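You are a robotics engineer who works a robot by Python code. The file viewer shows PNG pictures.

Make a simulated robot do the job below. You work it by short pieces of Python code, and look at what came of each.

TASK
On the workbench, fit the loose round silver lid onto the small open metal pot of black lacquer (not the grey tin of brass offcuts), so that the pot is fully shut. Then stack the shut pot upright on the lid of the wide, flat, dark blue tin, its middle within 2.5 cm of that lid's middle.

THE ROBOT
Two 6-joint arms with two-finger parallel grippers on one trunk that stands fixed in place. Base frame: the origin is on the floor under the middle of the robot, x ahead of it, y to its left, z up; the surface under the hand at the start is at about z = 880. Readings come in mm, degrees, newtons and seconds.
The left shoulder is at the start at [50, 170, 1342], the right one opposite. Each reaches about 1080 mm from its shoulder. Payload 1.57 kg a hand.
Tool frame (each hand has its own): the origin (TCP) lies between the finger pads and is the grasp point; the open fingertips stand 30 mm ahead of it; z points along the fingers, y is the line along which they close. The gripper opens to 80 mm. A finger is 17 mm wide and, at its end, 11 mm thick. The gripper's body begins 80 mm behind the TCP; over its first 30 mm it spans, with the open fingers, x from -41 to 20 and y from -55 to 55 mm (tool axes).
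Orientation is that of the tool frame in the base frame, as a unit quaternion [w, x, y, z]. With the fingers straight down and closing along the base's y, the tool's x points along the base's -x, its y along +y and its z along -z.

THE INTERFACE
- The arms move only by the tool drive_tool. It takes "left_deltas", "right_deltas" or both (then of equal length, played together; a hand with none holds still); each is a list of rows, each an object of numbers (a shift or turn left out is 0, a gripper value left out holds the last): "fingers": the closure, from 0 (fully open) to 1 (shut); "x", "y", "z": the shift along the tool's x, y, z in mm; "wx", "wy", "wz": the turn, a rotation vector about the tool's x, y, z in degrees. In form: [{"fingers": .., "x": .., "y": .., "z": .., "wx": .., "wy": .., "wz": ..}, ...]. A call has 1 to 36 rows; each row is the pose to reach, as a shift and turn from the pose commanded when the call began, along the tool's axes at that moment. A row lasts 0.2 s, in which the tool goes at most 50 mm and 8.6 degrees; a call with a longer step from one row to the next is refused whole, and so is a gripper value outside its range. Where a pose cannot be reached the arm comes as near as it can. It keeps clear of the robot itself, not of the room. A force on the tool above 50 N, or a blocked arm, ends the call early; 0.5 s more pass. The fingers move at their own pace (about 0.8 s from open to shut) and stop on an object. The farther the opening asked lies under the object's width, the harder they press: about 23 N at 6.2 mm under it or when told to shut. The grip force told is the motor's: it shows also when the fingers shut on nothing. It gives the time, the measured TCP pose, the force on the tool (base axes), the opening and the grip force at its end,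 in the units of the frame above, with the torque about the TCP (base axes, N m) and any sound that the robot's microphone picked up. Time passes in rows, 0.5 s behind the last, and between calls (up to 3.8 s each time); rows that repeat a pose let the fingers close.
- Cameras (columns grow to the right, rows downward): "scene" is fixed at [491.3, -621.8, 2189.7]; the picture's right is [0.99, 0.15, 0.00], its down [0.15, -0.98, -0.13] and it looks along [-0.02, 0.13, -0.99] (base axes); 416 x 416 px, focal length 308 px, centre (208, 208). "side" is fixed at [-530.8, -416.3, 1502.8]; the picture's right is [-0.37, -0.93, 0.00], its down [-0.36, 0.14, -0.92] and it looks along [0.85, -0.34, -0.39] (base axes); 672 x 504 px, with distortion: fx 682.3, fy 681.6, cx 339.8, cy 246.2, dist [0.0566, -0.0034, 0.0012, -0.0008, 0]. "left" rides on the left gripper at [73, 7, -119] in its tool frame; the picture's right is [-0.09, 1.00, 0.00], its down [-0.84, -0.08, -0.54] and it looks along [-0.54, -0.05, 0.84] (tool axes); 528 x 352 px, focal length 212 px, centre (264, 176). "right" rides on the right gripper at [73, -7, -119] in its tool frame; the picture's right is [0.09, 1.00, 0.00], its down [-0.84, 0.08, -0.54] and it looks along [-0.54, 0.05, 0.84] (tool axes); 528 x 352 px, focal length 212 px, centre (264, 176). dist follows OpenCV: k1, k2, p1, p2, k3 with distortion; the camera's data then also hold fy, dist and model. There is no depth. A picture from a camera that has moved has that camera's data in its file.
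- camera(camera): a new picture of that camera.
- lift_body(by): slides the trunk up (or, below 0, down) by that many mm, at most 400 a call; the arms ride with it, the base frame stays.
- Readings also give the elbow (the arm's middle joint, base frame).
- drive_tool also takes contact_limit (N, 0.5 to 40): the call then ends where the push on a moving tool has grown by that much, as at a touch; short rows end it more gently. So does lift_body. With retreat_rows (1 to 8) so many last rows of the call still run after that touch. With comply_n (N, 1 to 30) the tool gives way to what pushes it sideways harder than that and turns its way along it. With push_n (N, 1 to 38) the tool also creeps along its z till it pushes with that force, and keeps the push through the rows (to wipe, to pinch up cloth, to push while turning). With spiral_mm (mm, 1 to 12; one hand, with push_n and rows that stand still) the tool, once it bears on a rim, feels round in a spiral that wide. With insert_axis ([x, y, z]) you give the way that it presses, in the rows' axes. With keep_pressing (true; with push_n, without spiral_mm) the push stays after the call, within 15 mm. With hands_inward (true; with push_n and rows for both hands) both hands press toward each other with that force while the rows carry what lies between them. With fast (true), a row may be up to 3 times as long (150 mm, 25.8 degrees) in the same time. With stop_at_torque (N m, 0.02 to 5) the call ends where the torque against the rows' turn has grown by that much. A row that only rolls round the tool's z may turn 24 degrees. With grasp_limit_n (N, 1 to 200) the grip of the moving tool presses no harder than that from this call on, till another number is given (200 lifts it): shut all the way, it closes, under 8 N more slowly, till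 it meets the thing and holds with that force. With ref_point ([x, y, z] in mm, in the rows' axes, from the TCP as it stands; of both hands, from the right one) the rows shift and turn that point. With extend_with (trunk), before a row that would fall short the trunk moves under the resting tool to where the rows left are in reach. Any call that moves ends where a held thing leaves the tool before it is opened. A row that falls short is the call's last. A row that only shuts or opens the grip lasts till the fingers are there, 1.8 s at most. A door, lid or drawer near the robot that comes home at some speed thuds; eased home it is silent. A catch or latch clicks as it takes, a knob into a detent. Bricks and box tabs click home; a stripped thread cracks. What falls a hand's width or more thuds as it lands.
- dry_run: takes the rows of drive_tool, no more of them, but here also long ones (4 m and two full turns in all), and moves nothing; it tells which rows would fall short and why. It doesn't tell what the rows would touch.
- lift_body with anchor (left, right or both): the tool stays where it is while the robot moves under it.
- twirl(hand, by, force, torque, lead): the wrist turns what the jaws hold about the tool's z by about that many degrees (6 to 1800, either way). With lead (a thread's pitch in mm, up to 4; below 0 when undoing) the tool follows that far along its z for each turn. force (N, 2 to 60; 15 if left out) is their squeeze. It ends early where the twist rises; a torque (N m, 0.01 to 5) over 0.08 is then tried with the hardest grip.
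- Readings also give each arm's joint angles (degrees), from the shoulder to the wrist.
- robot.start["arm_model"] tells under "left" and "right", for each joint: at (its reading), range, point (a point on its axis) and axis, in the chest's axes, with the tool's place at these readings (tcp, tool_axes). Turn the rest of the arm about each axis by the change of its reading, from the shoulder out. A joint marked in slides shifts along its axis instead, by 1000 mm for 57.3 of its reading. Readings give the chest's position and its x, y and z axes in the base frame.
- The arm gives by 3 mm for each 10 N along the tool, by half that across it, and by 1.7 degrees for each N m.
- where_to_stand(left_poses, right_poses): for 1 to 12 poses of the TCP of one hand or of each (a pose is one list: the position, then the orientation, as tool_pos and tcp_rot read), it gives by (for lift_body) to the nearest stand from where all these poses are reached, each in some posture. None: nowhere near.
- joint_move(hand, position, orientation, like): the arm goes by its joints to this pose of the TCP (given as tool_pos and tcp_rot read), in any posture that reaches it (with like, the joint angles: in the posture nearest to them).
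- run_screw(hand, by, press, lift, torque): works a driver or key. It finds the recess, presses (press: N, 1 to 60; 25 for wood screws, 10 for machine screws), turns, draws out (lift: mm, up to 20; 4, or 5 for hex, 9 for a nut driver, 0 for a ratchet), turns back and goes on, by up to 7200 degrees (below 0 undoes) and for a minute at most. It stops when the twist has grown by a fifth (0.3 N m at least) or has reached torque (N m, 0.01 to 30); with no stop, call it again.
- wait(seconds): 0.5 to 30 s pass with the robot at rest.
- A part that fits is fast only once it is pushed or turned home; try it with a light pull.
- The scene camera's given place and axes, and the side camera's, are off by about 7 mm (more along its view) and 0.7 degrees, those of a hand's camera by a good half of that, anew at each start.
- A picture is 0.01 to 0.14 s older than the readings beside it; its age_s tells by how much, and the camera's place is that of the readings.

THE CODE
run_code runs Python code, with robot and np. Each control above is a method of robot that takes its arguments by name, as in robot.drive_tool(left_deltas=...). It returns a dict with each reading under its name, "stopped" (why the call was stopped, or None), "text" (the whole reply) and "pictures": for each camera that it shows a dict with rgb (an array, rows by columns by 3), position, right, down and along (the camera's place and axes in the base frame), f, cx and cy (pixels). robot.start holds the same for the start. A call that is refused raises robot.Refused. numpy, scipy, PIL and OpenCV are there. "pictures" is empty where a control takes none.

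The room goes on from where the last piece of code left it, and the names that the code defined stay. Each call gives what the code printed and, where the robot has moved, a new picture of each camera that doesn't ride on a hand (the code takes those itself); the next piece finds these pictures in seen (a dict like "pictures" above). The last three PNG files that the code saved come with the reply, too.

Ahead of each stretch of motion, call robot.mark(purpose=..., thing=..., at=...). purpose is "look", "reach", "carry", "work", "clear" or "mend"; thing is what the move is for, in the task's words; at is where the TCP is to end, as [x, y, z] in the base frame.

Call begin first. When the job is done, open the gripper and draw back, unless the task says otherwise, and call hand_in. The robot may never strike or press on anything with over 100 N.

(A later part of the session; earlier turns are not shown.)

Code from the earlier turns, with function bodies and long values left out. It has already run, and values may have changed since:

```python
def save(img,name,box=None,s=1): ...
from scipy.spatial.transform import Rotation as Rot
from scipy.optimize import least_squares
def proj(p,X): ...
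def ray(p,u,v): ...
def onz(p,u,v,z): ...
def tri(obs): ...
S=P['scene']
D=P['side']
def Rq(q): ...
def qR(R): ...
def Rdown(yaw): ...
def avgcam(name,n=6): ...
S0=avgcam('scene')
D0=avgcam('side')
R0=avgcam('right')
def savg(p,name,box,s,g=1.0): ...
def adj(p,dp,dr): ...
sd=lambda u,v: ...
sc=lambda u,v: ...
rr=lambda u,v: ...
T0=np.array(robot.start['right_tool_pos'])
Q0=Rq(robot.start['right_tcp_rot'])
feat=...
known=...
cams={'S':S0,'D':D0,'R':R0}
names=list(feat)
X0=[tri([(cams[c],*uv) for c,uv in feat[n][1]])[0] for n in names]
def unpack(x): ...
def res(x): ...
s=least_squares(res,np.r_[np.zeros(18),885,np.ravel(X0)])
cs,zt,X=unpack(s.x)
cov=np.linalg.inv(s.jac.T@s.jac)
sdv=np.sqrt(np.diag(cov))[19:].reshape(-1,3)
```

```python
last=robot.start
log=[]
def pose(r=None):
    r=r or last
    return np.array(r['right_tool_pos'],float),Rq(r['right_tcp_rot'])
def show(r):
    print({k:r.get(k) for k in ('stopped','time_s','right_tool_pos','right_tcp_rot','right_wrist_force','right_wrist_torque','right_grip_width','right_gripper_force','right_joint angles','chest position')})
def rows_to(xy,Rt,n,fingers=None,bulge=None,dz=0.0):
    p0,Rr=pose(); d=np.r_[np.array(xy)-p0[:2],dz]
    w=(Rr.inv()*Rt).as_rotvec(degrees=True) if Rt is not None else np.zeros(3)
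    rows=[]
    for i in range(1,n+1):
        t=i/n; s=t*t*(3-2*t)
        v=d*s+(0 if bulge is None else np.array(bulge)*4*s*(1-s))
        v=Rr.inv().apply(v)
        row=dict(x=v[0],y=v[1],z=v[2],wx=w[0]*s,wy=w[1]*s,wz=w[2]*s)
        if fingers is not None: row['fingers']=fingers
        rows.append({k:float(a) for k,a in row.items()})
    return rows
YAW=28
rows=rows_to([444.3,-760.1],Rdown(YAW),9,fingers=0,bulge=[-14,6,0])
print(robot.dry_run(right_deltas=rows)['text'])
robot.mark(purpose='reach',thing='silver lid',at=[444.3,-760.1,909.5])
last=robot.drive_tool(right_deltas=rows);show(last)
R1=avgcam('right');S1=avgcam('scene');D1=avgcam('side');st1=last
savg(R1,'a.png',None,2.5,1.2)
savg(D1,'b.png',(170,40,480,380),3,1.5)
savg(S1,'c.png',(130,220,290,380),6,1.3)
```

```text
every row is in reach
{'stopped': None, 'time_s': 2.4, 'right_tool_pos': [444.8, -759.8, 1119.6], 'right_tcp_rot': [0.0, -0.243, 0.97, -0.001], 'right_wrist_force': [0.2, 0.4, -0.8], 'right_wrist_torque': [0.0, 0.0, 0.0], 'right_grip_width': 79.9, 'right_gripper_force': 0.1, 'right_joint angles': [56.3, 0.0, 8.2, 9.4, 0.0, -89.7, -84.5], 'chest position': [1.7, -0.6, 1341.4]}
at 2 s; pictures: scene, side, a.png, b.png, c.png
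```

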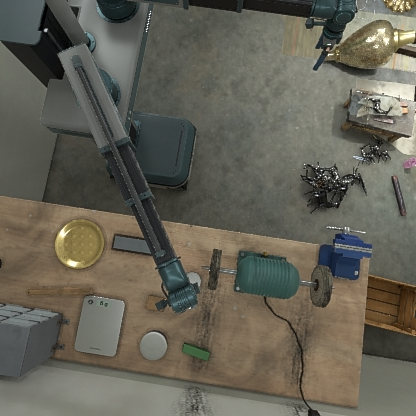

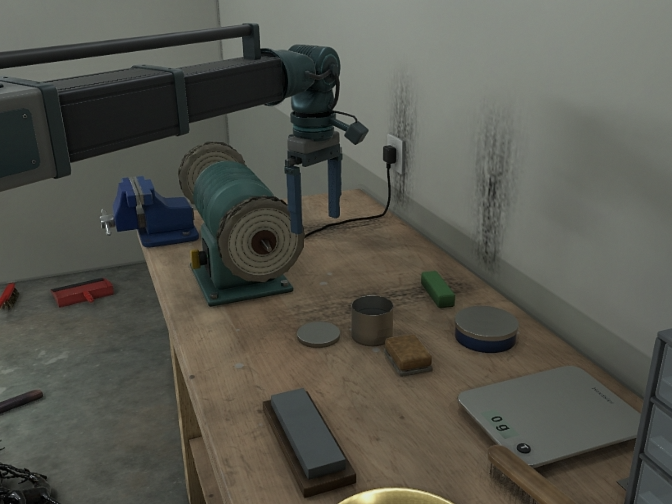

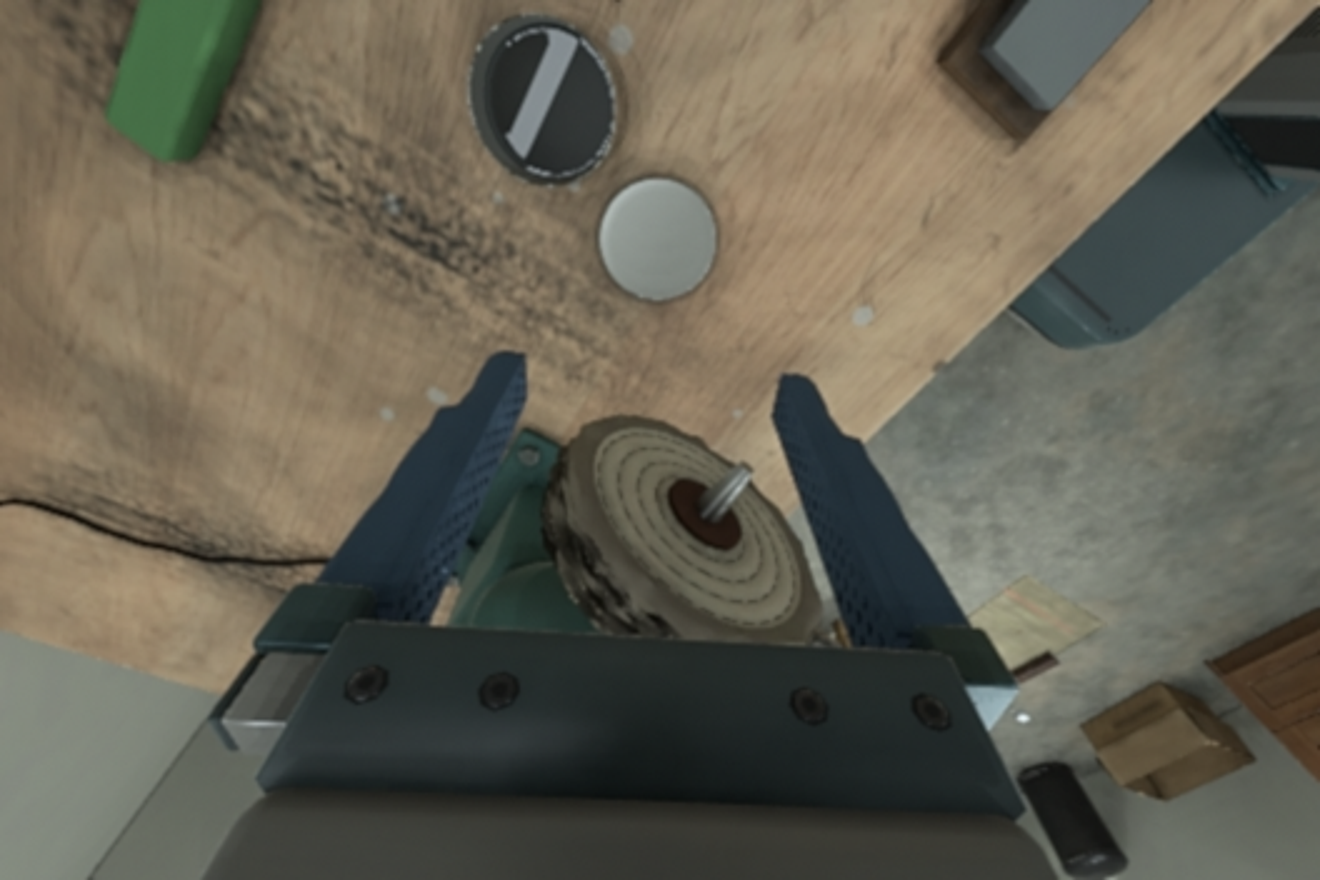

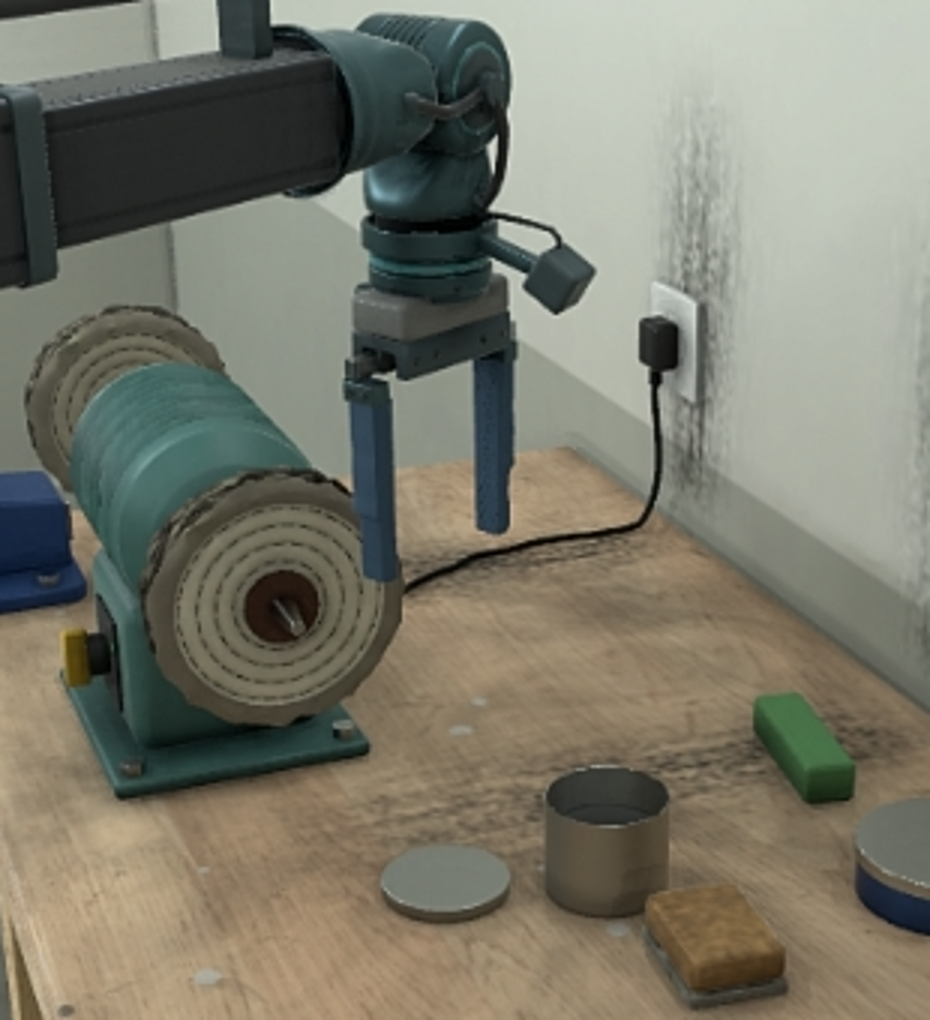

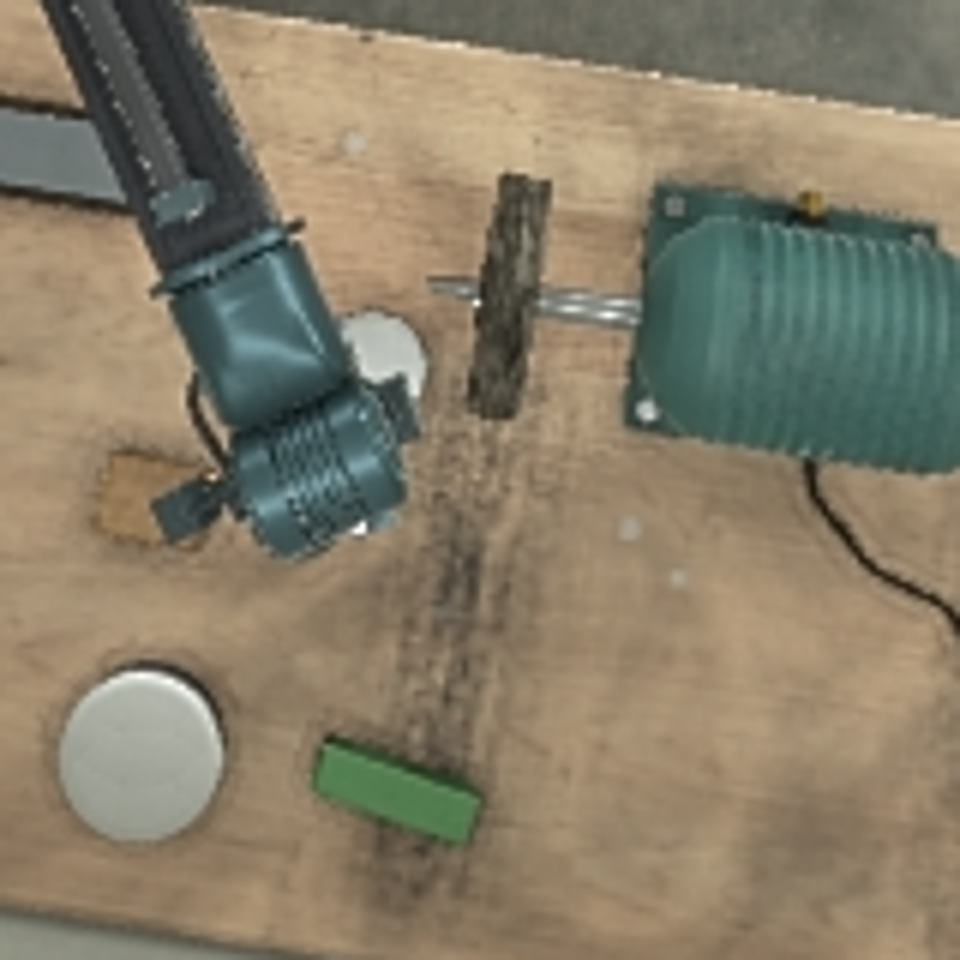

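```python
last=robot.lift_body(by=-178);show(last)
R2=avgcam('right');S2=avgcam('scene');D2=avgcam('side');st2=last
savg(R2,'a.png',None,2.5,1.2)
savg(D2,'b.png',(200,150,440,380),4.5,1.5)
savg(S2,'c.png',(130,220,290,380),6,1.3)
```

```text
{'stopped': None, 'time_s': 4.9, 'right_tool_pos': [444.4, -758.2, 941.5], 'right_tcp_rot': [0.0, -0.243, 0.97, -0.002], 'right_wrist_force': [0.5, -0.6, 0.6], 'right_wrist_torque': [0.02, -0.03, 0.0], 'right_grip_width': 79.9, 'right_gripper_force': 0.1, 'right_joint angles': [56.3, 0.0, 8.2, 9.4, 0.0, -89.7, -84.5], 'chest position': [1.5, 0.2, 1163.7]}
at 5 s; pictures: scene, side, a.png, b.png, c.png
```

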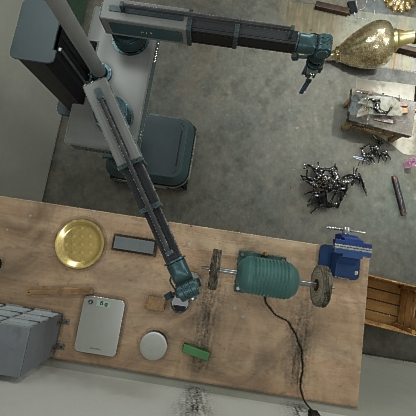

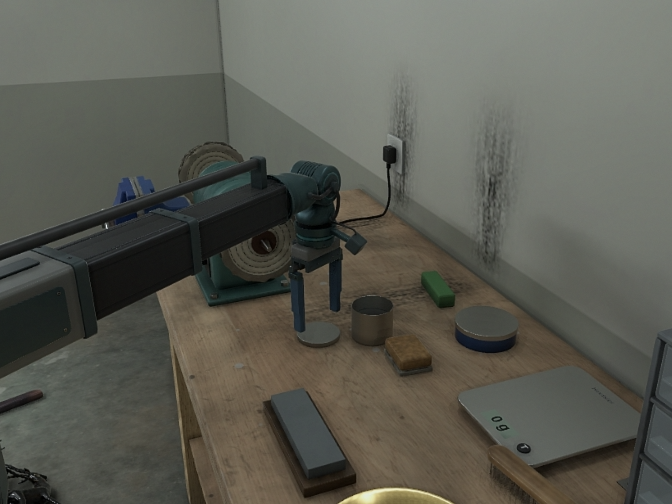

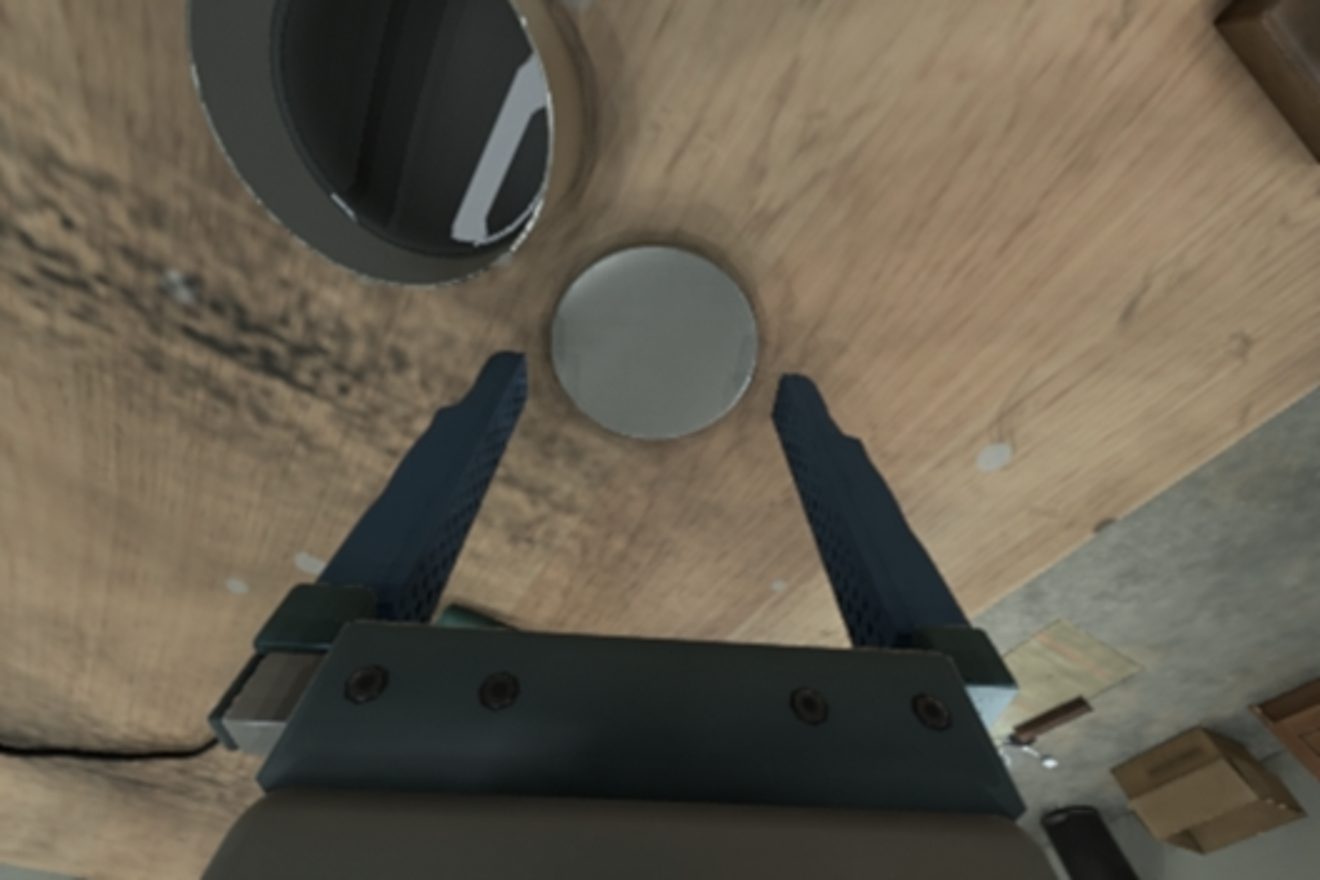

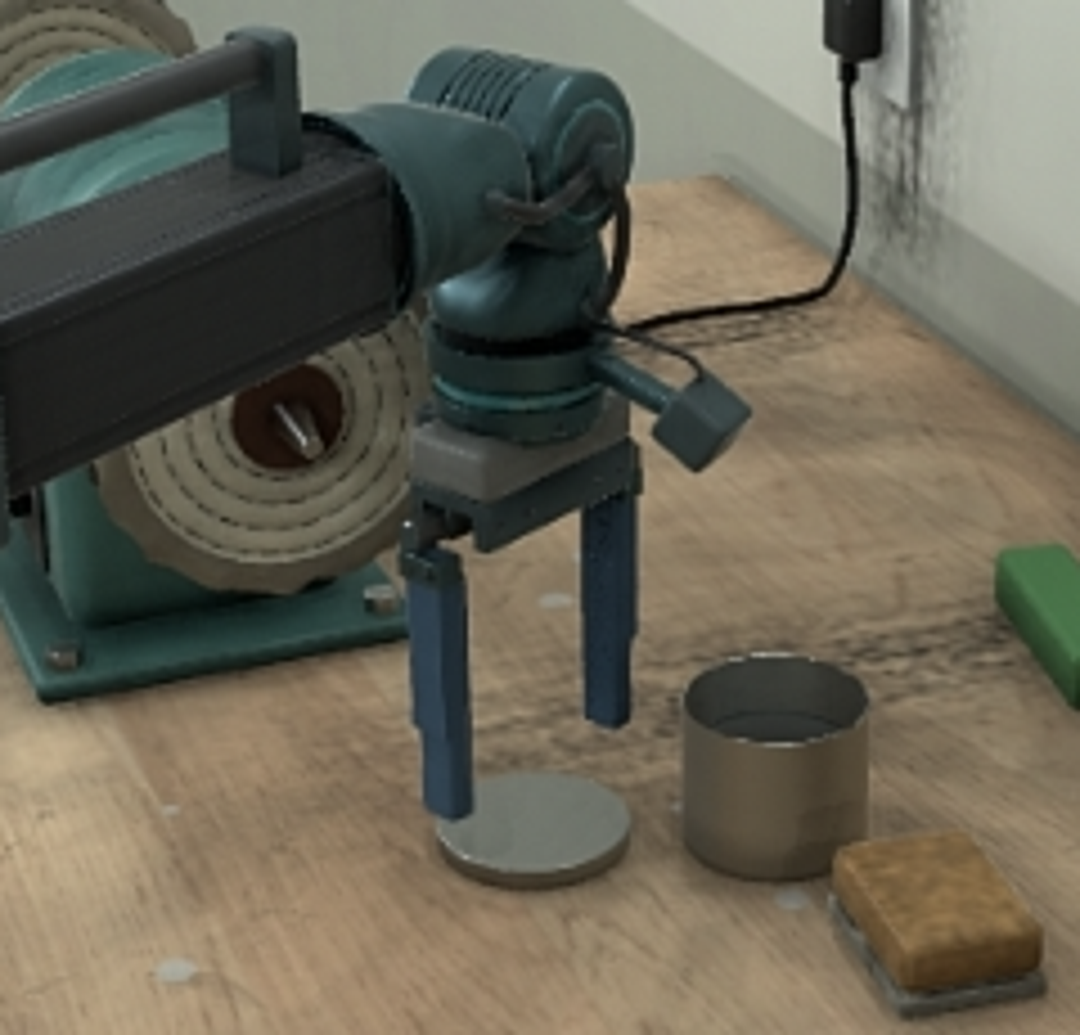

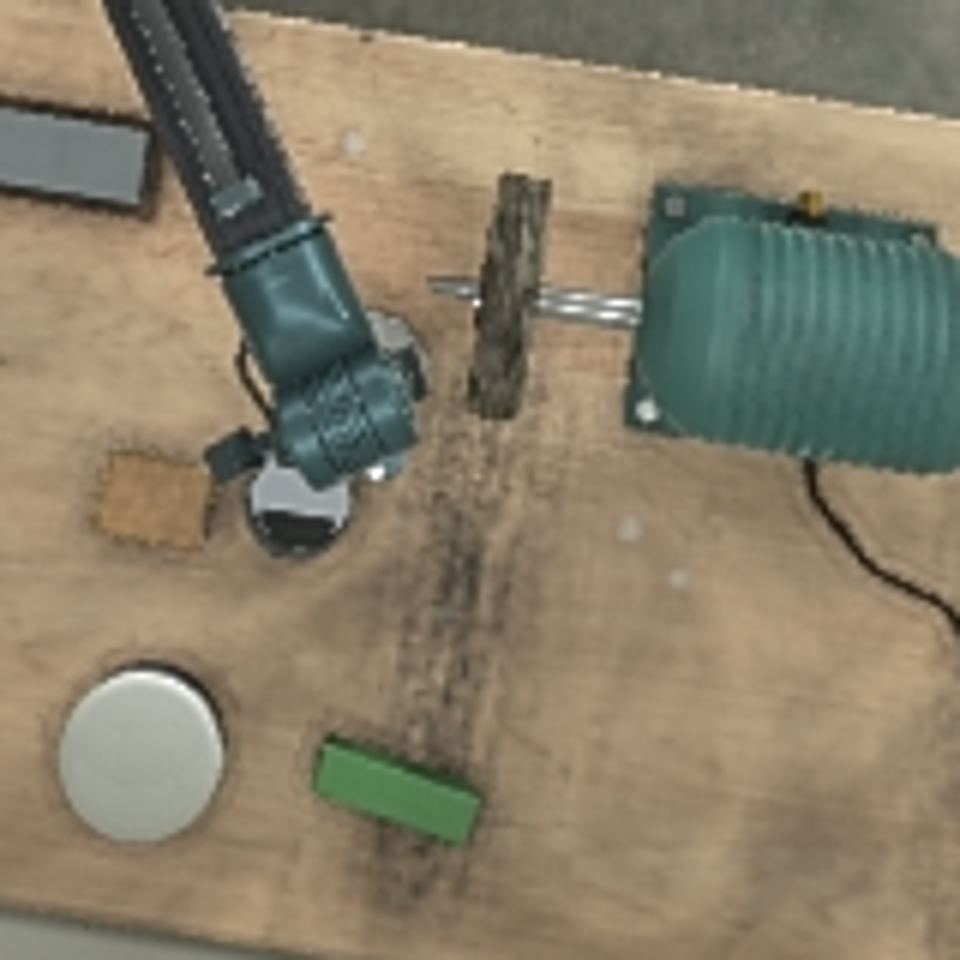

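```python
savg(R2,'a.png',(180,85,350,195),7,1.6)
savg(R2,'b.png',(60,0,260,130),6,1.6)
savg(R1,'c.png',(175,0,305,130),8,1.3)
```

```text
at 5 s; pictures: a.png, b.png, c.png
```

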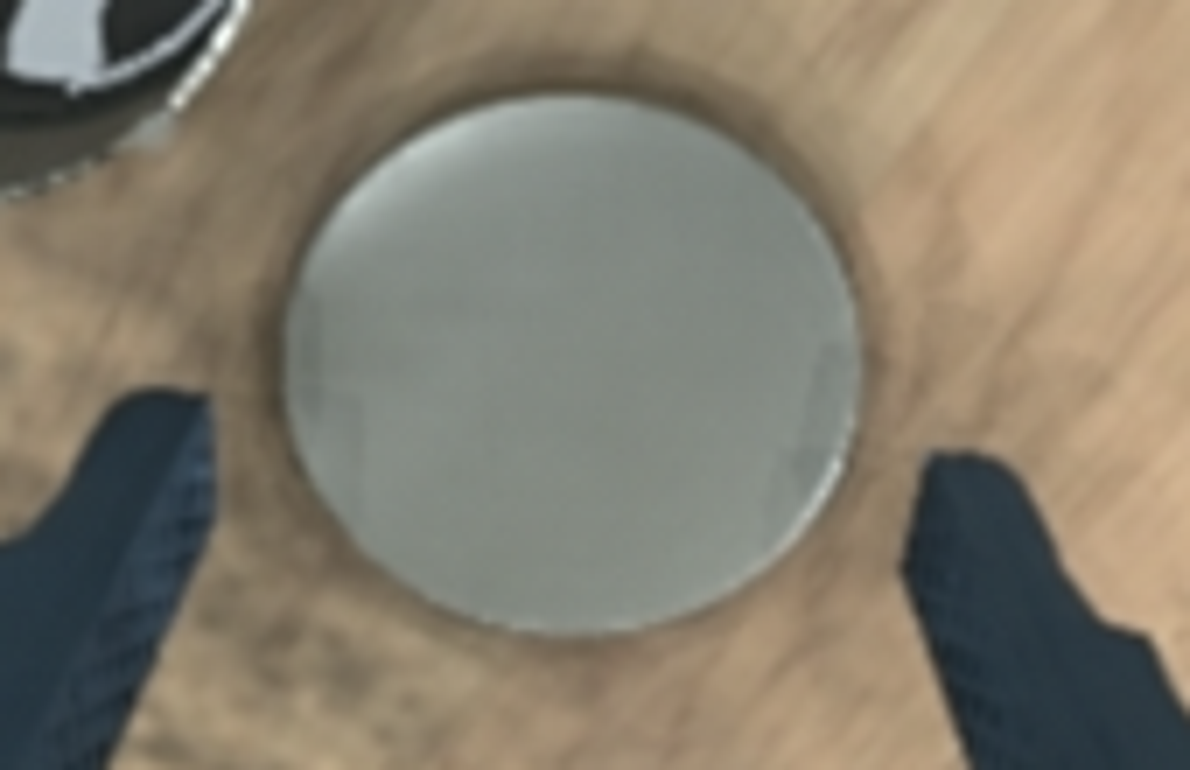

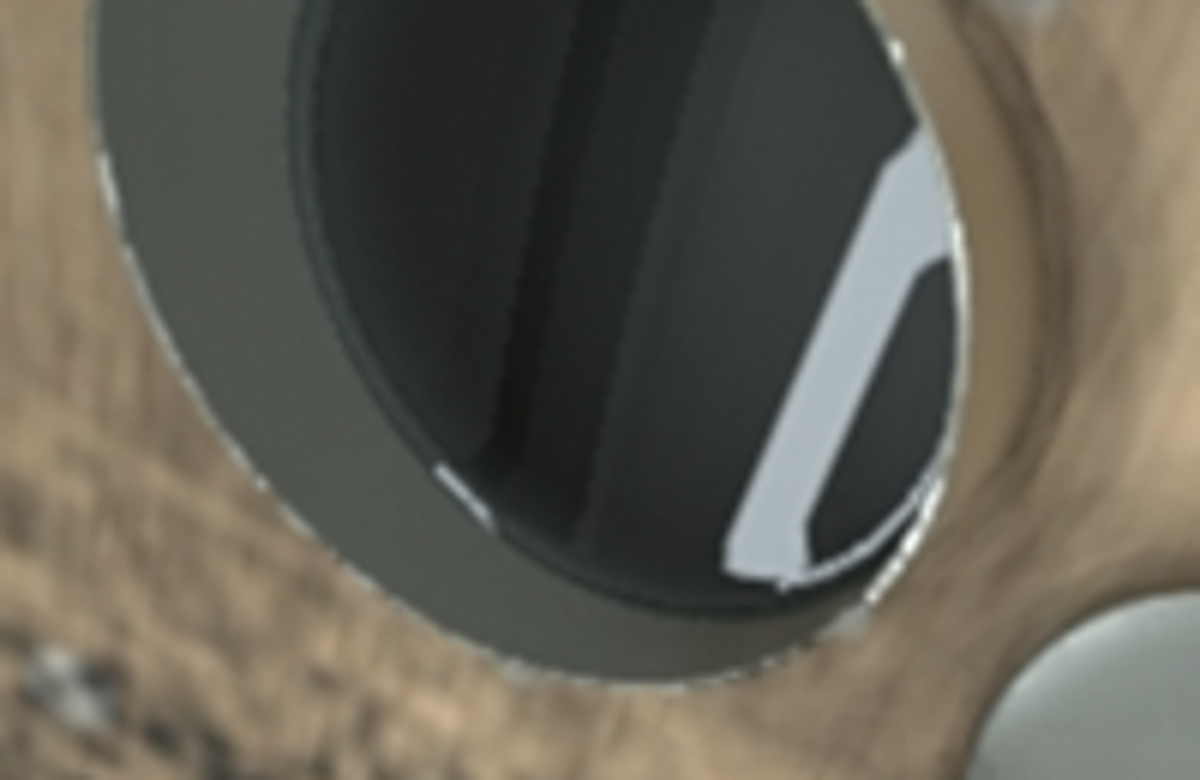

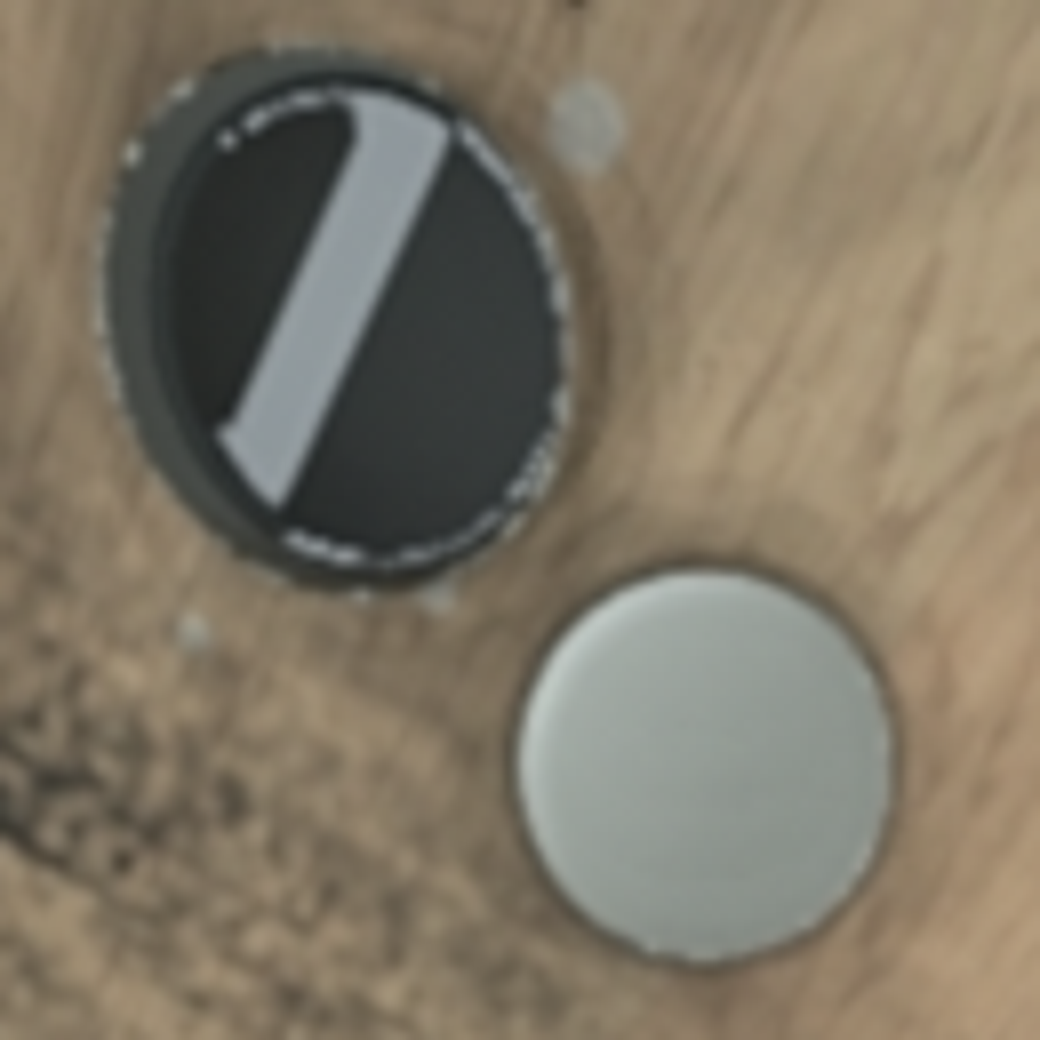

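```python
from scipy.ndimage import map_coordinates, gaussian_filter
def circ(c,r,n=72,a0=0,a1=360):
    a=np.radians(np.linspace(a0,a1,n,endpoint=(a1-a0<360))); return np.c_[c[0]+r*np.cos(a),c[1]+r*np.sin(a),np.full(n,c[2])]
def edge_pts(p,cen,r0,r1,chan,n=48,sign=-1,angs=None):
    pts=[]
    for a in (np.linspace(0,2*np.pi,n,endpoint=False) if angs is None else np.radians(angs)):
        rs=np.arange(r0,r1,0.1); u=cen[0]+rs*np.cos(a); v=cen[1]+rs*np.sin(a)
        pr_=map_coordinates(chan,[v-.5,u-.5],order=3,mode='nearest')
        g=np.gradient(gaussian_filter(pr_,4))*sign; i=np.argmax(g); pts.append((u[i],v[i]))
    return np.array(pts)
lidpts={'R0':edge_pts(R0,(172.3,47),20,36,R0['f32'][...,2]),
 'R1':edge_pts(R1,(263.2,95.7),19,29,R1['f32'][...,2]),
 'R2':edge_pts(R2,(261.8,137),34,45,R2['f32'][...,2])}
potpts={'R2':np.array([(90,50),(104,175),(128,252),(175,360),(260,484),(368,585),(450,638),(520,668),(600,684),(670,687),(770,665),(872,598),(912,540),(937,490),(958,380),(963,310),(956,235),(925,125),(897,50)])/6+[60,0],
 'R1':np.array([(132,153),(183,90),(280,48),(345,50),(432,85),(510,170),(548,240),(563,300),(563,400),(540,480),(510,527),(362,596),(300,584),(112,385),(101,320),(102,250)])/8+[175,0],
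 'R0':np.array([(102,65),(215,172),(285,181),(345,70),(338,40),(325,5),(347,110)])/4+[20,0],
 'D':np.array([(911,527),(1114,527),(1010,476),(1020,577),(975,573),(1060,572),(985,478)])/5+[170,200]}
fing=[([8.5,-40,30],(211,397)),([-8.5,-40,30],(217,515)),([8.5,40,30],(927,455)),([-8.5,40,30],(902,570))]
fing=[(np.array(a,float),np.array(b)/7+[180,85]) for a,b in fing]
r1=lambda u,v:(u/2.5,v/2.5)
feat['A'][1].extend([('R1',r1(863,316)),('R2',r1(994,457)),('S',sc(355,144))])
feat['B'][1].extend([('R1',r1(738,413)),('R2',r1(779,585))])
feat['K'][1].extend([('R1',r1(940,367)),('R2',r1(1104,526))])
feat['C'][1].extend([('R1',r1(437,396))])
feat['Dd'][1].extend([('R1',r1(387,414)),('R2',r1(236,585))])
feat['E'][1].extend([('R1',(175+586/8,126/8))])
feat['spin'][1].extend([('R1',r1(745,470))])
feat['b1'][1].extend([('R1',r1(529,455))])
feat['G']=(1,[('R1',(175+192/8,633/8)),('R',rr(337,205))])
for n in ('lid','pot'): feat.pop(n)
hand={'R':(R0,robot.start),'R1':(R1,st1),'R2':(R2,st2)}
lidpts['R']=lidpts.pop('R0');potpts['R']=potpts.pop('R0')
def handcam(p,st,m):
    T,Q=pose(st); return adj(p,Q.apply(m[:3]),Q.apply(m[3:6]))
names=list(feat)
allc={'S':S0,'D':D0,**{k:v[0] for k,v in hand.items()}}
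X0=[tri([(allc[c],*uv) for c,uv in feat[n][1]])[0] for n in names]
def circ_res(p,pts,c,r):
    out=[]
    for uv in pts:
        X=onz(p,*uv,c[2]); d=X[:2]-c[:2]; Y=np.r_[c[:2]+d/np.linalg.norm(d)*r,c[2]]
        t=np.array([-d[1],d[0],0])/np.linalg.norm(d)
        a,b=proj(p,[Y,Y+t]); tt=(b-a)/np.linalg.norm(b-a)
        out.append((uv-a)@np.array([-tt[1],tt[0]]))
    return np.array(out)
def unpack(x):
    cs={c:adj(allc[c],x[6*i:6*i+3],x[6*i+3:6*i+6]) for i,c in enumerate('SD')}
    for k,(p,st) in hand.items(): cs[k]=handcam(p,st,x[12:18])
    return cs,x[18],x[19:23],x[23:27],x[27:].reshape(-1,3)
kn=known[:2]+[(pose(st1)[0]+pose(st1)[1].apply([0,45.5,30]),'D',(170+379/3,40+577/3)),(pose(st1)[0]+pose(st1)[1].apply([0,-45.5,30]),'D',(170+492/3,40+530/3)),
  (pose(st2)[0]+pose(st2)[1].apply([0,45.5,30]),'D',(200+449/4.5,150+813/4.5)),(pose(st2)[0]+pose(st2)[1].apply([0,-45.5,30]),'D',(200+608/4.5,150+722/4.5))]
def res(x):
    cs,zt,L,Pt,X=unpack(x);r=[]
    for i in range(3):
        k=0.55 if i==2 else 1
        r+=list(x[6*i:6*i+3]/(4.5*k))+list(x[6*i+3:6*i+6]/(0.45*k))
    for n,Xi in zip(names,X):
        for c,uv in feat[n][1]: r+=list((proj(cs[c],Xi)[0]-uv)/0.4)
        if feat[n][0]: r.append((Xi[2]-zt)/0.3)
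    for Xi,c,uv in kn: r+=list((proj(cs[c],Xi)[0]-uv)/1.2)
    for k,pts in lidpts.items(): r+=list(circ_res(cs[k],pts[::2],L[:3],L[3])/0.5)
    for k,pts in potpts.items(): r+=list(circ_res(cs[k],pts,Pt[:3],Pt[3])/0.5)
    T,Q=pose(st2)
    for a,uv in fing: r+=list((proj(cs['R2'],T+Q.apply(a))[0]-uv)/0.5)
    return np.array(r)
s=least_squares(res,np.r_[np.zeros(18),878,444,-760,886,37,414,-848,938,36,np.ravel(X0)],loss='soft_l1')
cs,zt,L,Pt,X=unpack(s.x);mount=s.x[12:18].copy();BA=s.x.copy()
cov=np.linalg.inv(s.jac.T@s.jac);sdv=np.sqrt(np.diag(cov))
print(s.cost,len(s.fun));print(s.x[:18].reshape(3,6).round(2));print('table',zt,sdv[18]);print('lid',L.round(2),sdv[19:23].round(2));print('pot',Pt.round(2),sdv[23:27].round(2))
for n,Xi in zip(names,X): print(n,Xi.round(1))
print(s.fun[-8:].round(2)*.5)
for k,pts in lidpts.items(): print(k,circ_res(cs[k],pts[::2],L[:3],L[3]).round(1))
for k,pts in potpts.items(): print(k,circ_res(cs[k],pts,Pt[:3],Pt[3]).round(1))
T,Q=pose(st2);print('lid in tool',Q.inv().apply(L[:3]-T))
```

```text
41.86310515348892 249
[[ 1.09  1.4   1.93  0.06  0.02 -0.08]
 [-5.13  0.66 -1.79  0.7   0.27  0.12]
 [ 2.14  1.79 -2.48 -0.45  0.12  0.23]]
table 875.1482447297001 0.9917067714436574
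lid [ 445.8  -757.47  882.72   37.64] [0.42 0.47 0.97 0.11]
pot [ 413.5  -846.27  934.98   35.59] [0.41 0.55 0.96 0.12]
A [ 408.8 -606.2  875.2]
B [ 521.6 -632.1  875.1]
K [ 405.9 -529.4  875.4]
C [ 637.3 -838.6  875.1]
Dd [ 674.1 -866.1  875.1]
E [ 367.9 -833.2  875.1]
F [ 447.  -819.4  875.1]
b1 [ 635.8 -755.8  895.3]
b2 [ 637.1 -615.1  894.3]
spin [ 478.4 -686.6 1041.5]
hub [ 511.6 -686.8 1042. ]
tin [  333.9 -1027.4   905.4]
G [ 480.6 -857.   875.1]
[ 0.73  -1.72   0.85   0.825  0.535 -1.95  -0.24   0.13 ]
R1 [-0.4 -0.2 -0.  -0.1 -0.3 -0.4  0.1  0.  -0.2  0.  -0.   0.   0.3  0.2
  0.3  0.4  0.4  0.2  0.   0.  -0.1  0.1  0.1  0. ]
R2 [ 0.3  0.1  0.5  0.5  0.1  0.2  0.2 -0.2  0.2  0.  -0.1  0.2 -0.1 -0.2
  0.1 -0.   0.1  0.2  0.  -0.   0.1  0.1  0.2  0. ]
R [-0.2  0.1 -0.1  0.  -0.1 -0.  -0.1 -0.2 -0.2 -0.  -0.1  0.  -0.  -0.2
 -0.3 -0.2 -0.3 -0.5 -0.4 -0.2 -0.2 -0.2 -0.1 -0.1]
R2 [ 0.2  0.1 -0.2 -0.   0.1 -0.   0.2  0.2 -0.2 -0.2 -0.1  0.5  0.1  0.3
 -0.4  0.1  0.2 -0.1  0.5]
R1 [ 0.1  0.  -0.2 -0.3 -0.1 -0.6 -0.3 -0.3 -0.5 -0.2 -0.1 -0.1 -0.3  0.4
  0.1  0.1]
D [-0.7  0.1  0.5  0.  -0.1  0.1  0.3]
R [-0.4 -0.1 -0.5  0.   0.   0.3  0.2]
lid in tool [-1.63932066  0.20923983 58.77402007]
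at 5 s; pictures: none, as the robot has not moved
```

```python
robot.mark(purpose='reach',thing='silver lid',at=[444.4,-758,906.5])
last=robot.lift_body(by=-35,contact_limit=4);show(last);print(last['text'])
R3=avgcam('right');D3=avgcam('side');st3=last
savg(R3,'a.png',(160,70,370,220),6,1.6)
savg(D3,'b.png',(280,280,410,370),9,1.6)
```

```text
{'stopped': 'the force on the tool changed by as much as was asked; the commanded pose is now the measured one', 'time_s': 7.6, 'right_tool_pos': [442.6, -759.0, 911.8], 'right_tcp_rot': [0.0, -0.243, 0.97, 0.0], 'right_wrist_force': [1.2, -0.4, 3.0], 'right_wrist_torque': [0.04, 0.03, 0.0], 'right_grip_width': 80.0, 'right_gripper_force': 0.0, 'right_joint angles': [56.3, 0.0, 8.2, 9.4, 0.0, -89.8, -84.5], 'chest position': [0.5, -0.2, 1131.5]}
time_s: 7.6
left_tool_pos: [792.2, 169.8, 910.1]
left_tcp_rot: [0.0, -0.001, 1.0, 0.001]
left_wrist_force: [0.2, 0.4, -0.7]
left_wrist_torque: [0.01, 0.0, 0.01]
left_grip_width: 80.0
left_gripper_force: 0.1
left_joint angles: [0.0, 0.0, 8.6, 11.0, 0.0, -90.1, 0.0]
left_elbow: [691.2, 169.9, 1133.2]
right_tool_pos: [442.6, -759.0, 911.8]
right_tcp_rot: [0.0, -0.243, 0.97, 0.0]
right_wrist_force: [1.2, -0.4, 3.0]
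right_wrist_torque: [0.04, 0.03, 0.0]
right_grip_width: 80.0
right_gripper_force: 0.0
right_joint angles: [56.3, 0.0, 8.2, 9.4, 0.0, -89.8, -84.5]
right_elbow: [384.9, -675.5, 1132.7]
trunk travel left (down, up): [-637.0, 333.0]
chest position: [0.5, -0.2, 1131.5]
chest axes: [[1.0, 0.0, -0.0012], [0.0, 1.0, 0.0008], [0.0012, -0.0008, 1.0]]
stopped: the force on the tool changed by as much as was asked; the commanded pose is now the measured one
at 8 s; pictures: scene, side, a.png, b.png
```

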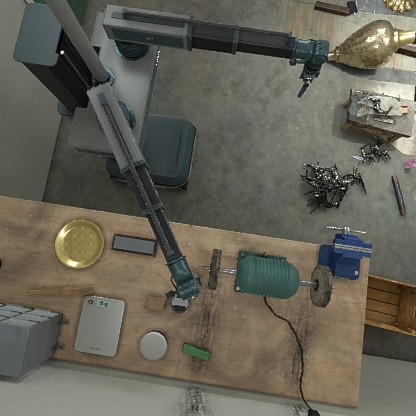

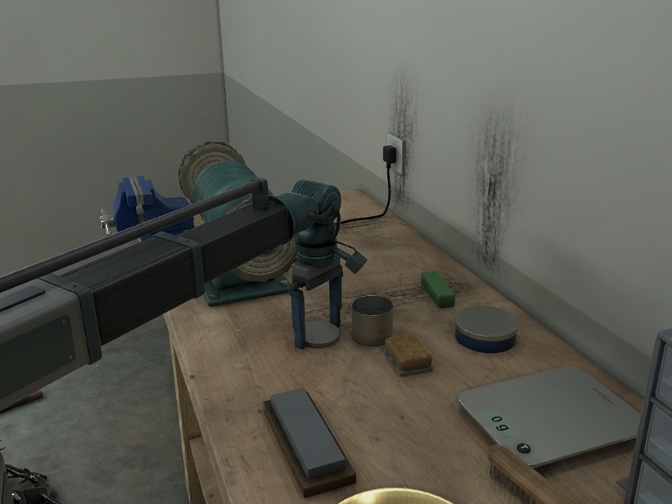

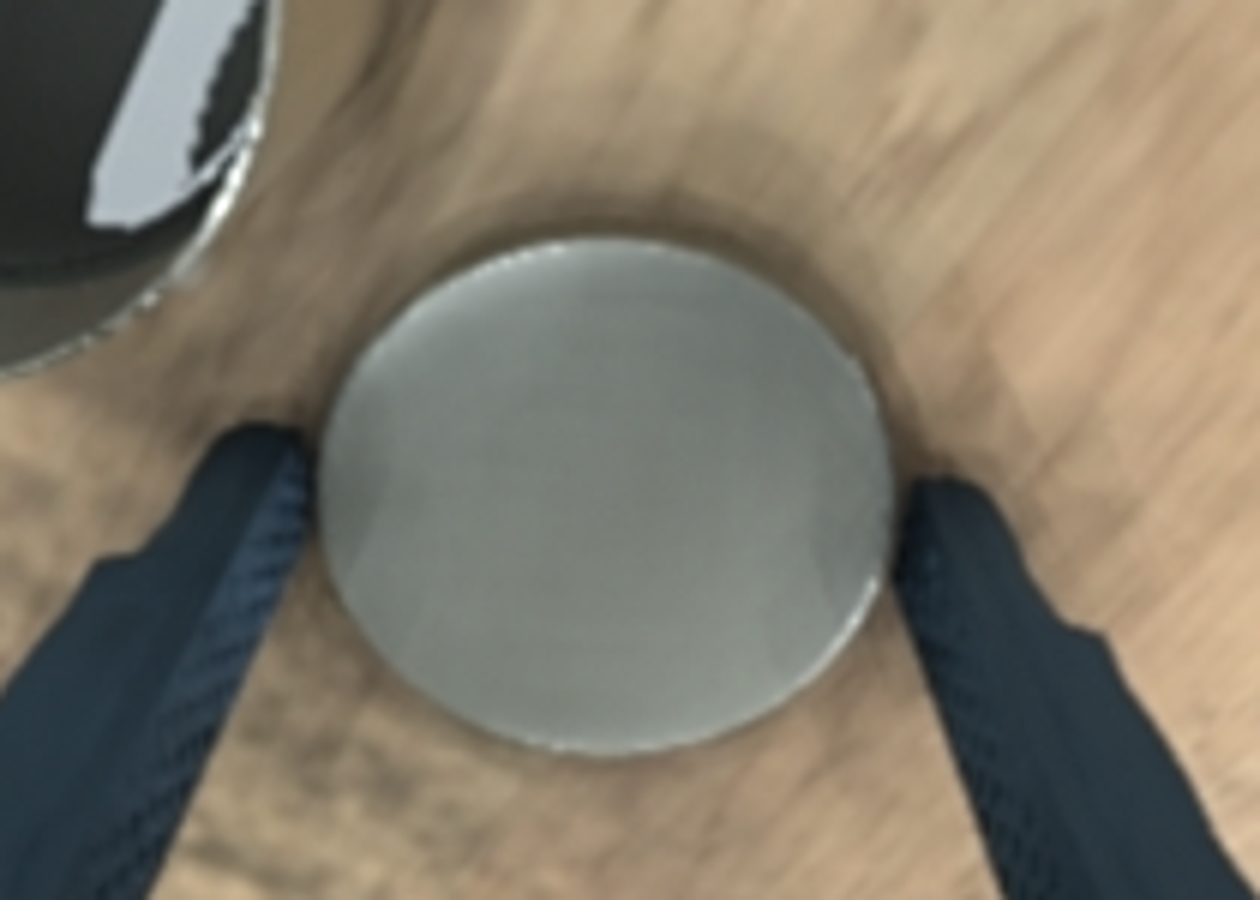

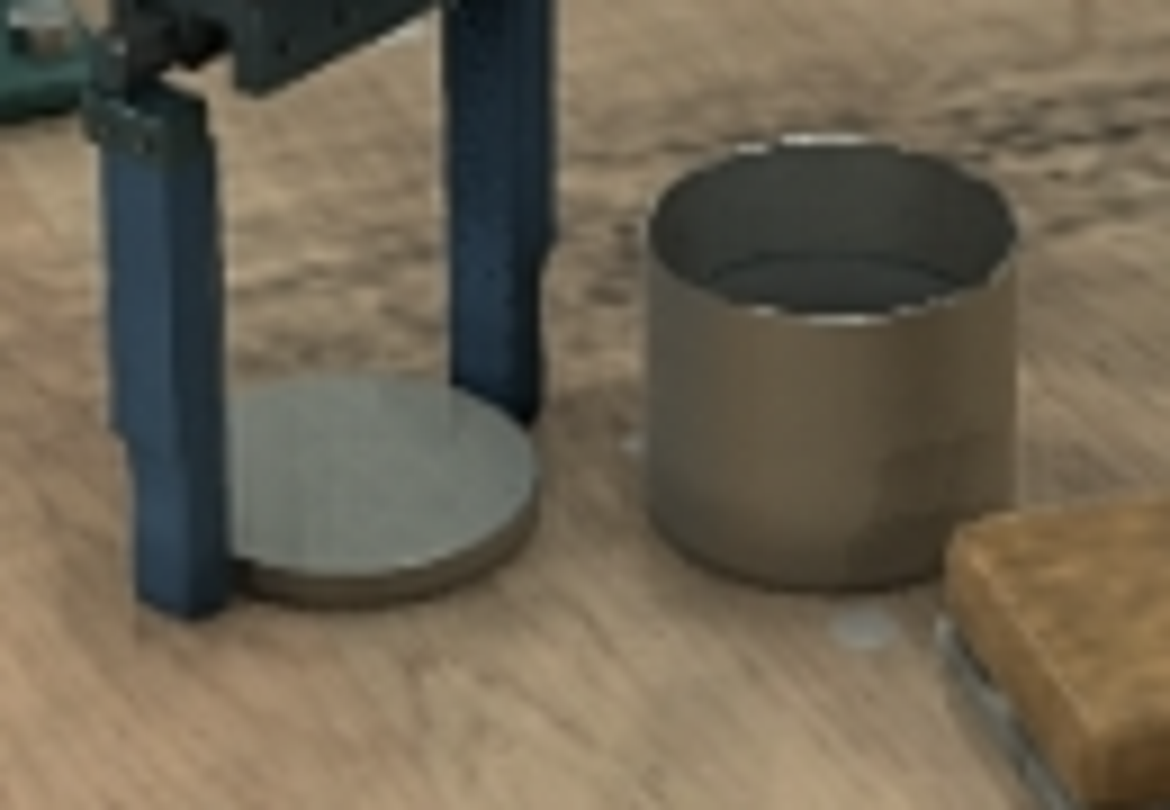

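```python
hand['R3']=(R3,st3);allc['R3']=R3
lidpts['R3']=edge_pts(R3,(261.2,152.5),39,51,R3['f32'][...,2])
potpts['R3']=np.array([(271,40),(256,125),(235,185),(210,232),(152,298),(85,342),(20,372)])/6+[160,70]
savg(R3,'a.png',None,2.5,1.3)
hk=list(hand)
def unpack(x):
    cs={c:adj(allc[c],x[6*i:6*i+3],x[6*i+3:6*i+6]) for i,c in enumerate('SD')}
    nz=x[28:28+6*len(hk)].reshape(-1,6)
    for k,e in zip(hk,nz):
        p,st=hand[k]; q=handcam(p,st,x[12:18]); q=adj(q,e[:3],e[3:]); q['f']=q['f']*(1+x[27]/100); cs[k]=q
    return cs,x[18],x[19:23],x[23:27],x[28+6*len(hk):].reshape(-1,3)
def res(x):
    cs,zt,L,Pt,X=unpack(x);r=[]
    for i in range(3):
        k=0.55 if i==2 else 1
        r+=list(x[6*i:6*i+3]/(4.5*k))+list(x[6*i+3:6*i+6]/(0.45*k))
    r.append(x[27]/0.7)
    r+=list((x[28:28+6*len(hk)].reshape(-1,6)/[.7,.7,.7,.12,.12,.12]).ravel())
    r.append((zt-881)/ZS)
    for n,Xi in zip(names,X):
        for c,uv in feat[n][1]: r+=list((proj(cs[c],Xi)[0]-uv)/0.4)
        if feat[n][0]: r.append((Xi[2]-zt)/0.3)
    for Xi,c,uv in kn: r+=list((proj(cs[c],Xi)[0]-uv)/1.2)
    for k,pts in lidpts.items(): r+=list(circ_res(cs[k],pts[::3],L[:3],L[3])/0.5)
    for k,pts in potpts.items(): r+=list(circ_res(cs[k],pts,Pt[:3],Pt[3])/0.5)
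    T,Q=pose(st2); q=handcam(R2,st2,x[12:18]); q['f']*=1+x[27]/100
    for a,uv in fing: r+=list((proj(q,T+Q.apply(a))[0]-uv)/[0.7,1.5])
    return np.array(r)
for ZS in (100,0.7):
    s=least_squares(res,np.r_[BA[:27],0,np.zeros(6*len(hk)),BA[27:]],loss='soft_l1',max_nfev=15)
    cs,zt,L,Pt,X=unpack(s.x);mount=s.x[12:18].copy()
    print(s.cost,len(s.fun));print(s.x[:18].reshape(3,6).round(2),s.x[27]);print(s.x[28:28+6*len(hk)].reshape(-1,6).round(2));print('table',zt,'lid',L.round(2),'pot',Pt.round(2))
    print(s.fun[-8:].round(2))
    T,Q=pose(st3);print('lid in tool',Q.inv().apply(L[:3]-T-s.x[28+18:28+21]))
```

```text
25.880457222257668 274
[[ 0.52  1.15  0.29  0.03  0.05  0.  ]
 [-0.47 -1.76 -4.02  0.5   0.28  0.22]
 [ 2.76  2.46 -2.56 -0.22  0.06  0.13]] -0.13996137942312378
[[-0.   -0.62 -0.05 -0.04  0.12 -0.04]
 [-0.69  0.62  0.04  0.03 -0.03 -0.05]
 [ 0.11 -0.33  0.97  0.02 -0.02  0.03]
 [ 0.47 -0.58 -0.04 -0.   -0.02 -0.01]]
table 877.7562488467165 lid [ 444.64 -758.34  886.24   37.35] pot [ 412.69 -846.03  938.13   35.21]
[ 0.98 -0.9   1.12  0.72  0.18 -0.86 -0.94  0.46]
lid in tool [-1.96869464  0.35458751 25.519193  ]
28.346936007982006 274
[[ 0.39  0.91 -0.42  0.03  0.07 -0.  ]
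 [ 0.89 -2.23 -5.02  0.46  0.23  0.21]
 [ 3.16  2.36 -3.35 -0.23  0.05  0.11]] -0.20592304666879477
[[-0.05 -0.8  -0.09 -0.06  0.15 -0.04]
 [-0.76  0.74 -0.03  0.04 -0.02 -0.05]
 [ 0.   -0.18  1.27  0.03 -0.02  0.04]
 [ 0.4  -0.42  0.17  0.01 -0.03  0.  ]]
table 879.5238546100637 lid [ 444.08 -758.43  887.73   37.28] pot [ 412.23 -845.99  939.51   35.14]
[ 1.45 -0.9   1.54  0.65 -0.23 -0.86 -1.31  0.39]
lid in tool [-1.41390931  0.36121221 24.23967968]
at 8 s; pictures: a.png
```

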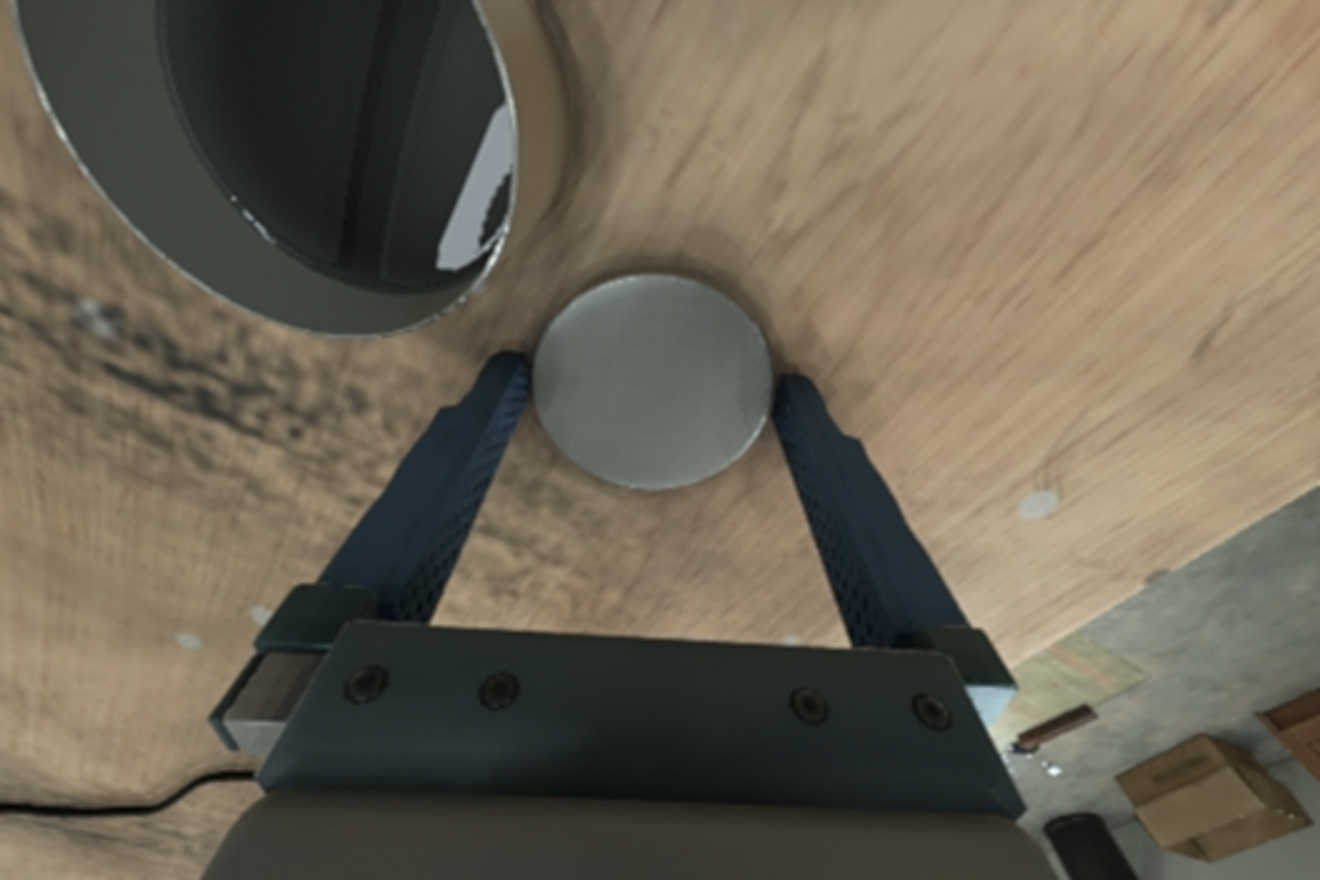

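```python
mountF=s.x[12:18].copy(); fF=s.x[27]; BA2=s.x.copy(); csF=cs; POT=Pt.copy(); LID=L.copy()
robot.mark(purpose='reach',thing='silver lid',at=[443.7,-758.5,912.5])
last=robot.lift_body(by=2);show(last)
last=robot.drive_tool(right_deltas=[dict(x=-1.2,y=0.3,fingers=0.0),dict(x=-1.2,y=0.3,fingers=1.0),dict(x=-1.2,y=0.3,fingers=1.0)],grasp_limit_n=18);show(last)
R4=avgcam('right');D4=avgcam('side');st4=last
savg(R4,'a.png',(160,70,370,220),6,1.6)
savg(D4,'b.png',(280,280,410,370),9,1.6)
```

```text
{'stopped': None, 'time_s': 8.3, 'right_tool_pos': [444.9, -760.9, 911.9], 'right_tcp_rot': [0.0, -0.243, 0.97, -0.001], 'right_wrist_force': [0.1, 1.2, 0.2], 'right_wrist_torque': [0.0, -0.01, -0.03], 'right_grip_width': 79.9, 'right_gripper_force': 0.1, 'right_joint angles': [56.3, 0.0, 8.2, 9.4, 0.0, -89.7, -84.5], 'chest position': [1.6, -0.3, 1133.5]}
{'stopped': None, 'time_s': 9.4, 'right_tool_pos': [444.1, -758.6, 911.7], 'right_tcp_rot': [-0.001, -0.243, 0.97, -0.001], 'right_wrist_force': [0.7, -0.3, -0.1], 'right_wrist_torque': [-0.04, 0.02, -0.01], 'right_grip_width': 77.1, 'right_gripper_force': 18.0, 'right_joint angles': [56.1, 0.0, 8.2, 9.4, -0.1, -89.8, -84.3], 'chest position': [1.7, -0.3, 1133.5]}
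at 9 s; pictures: scene, side, a.png, b.png
```

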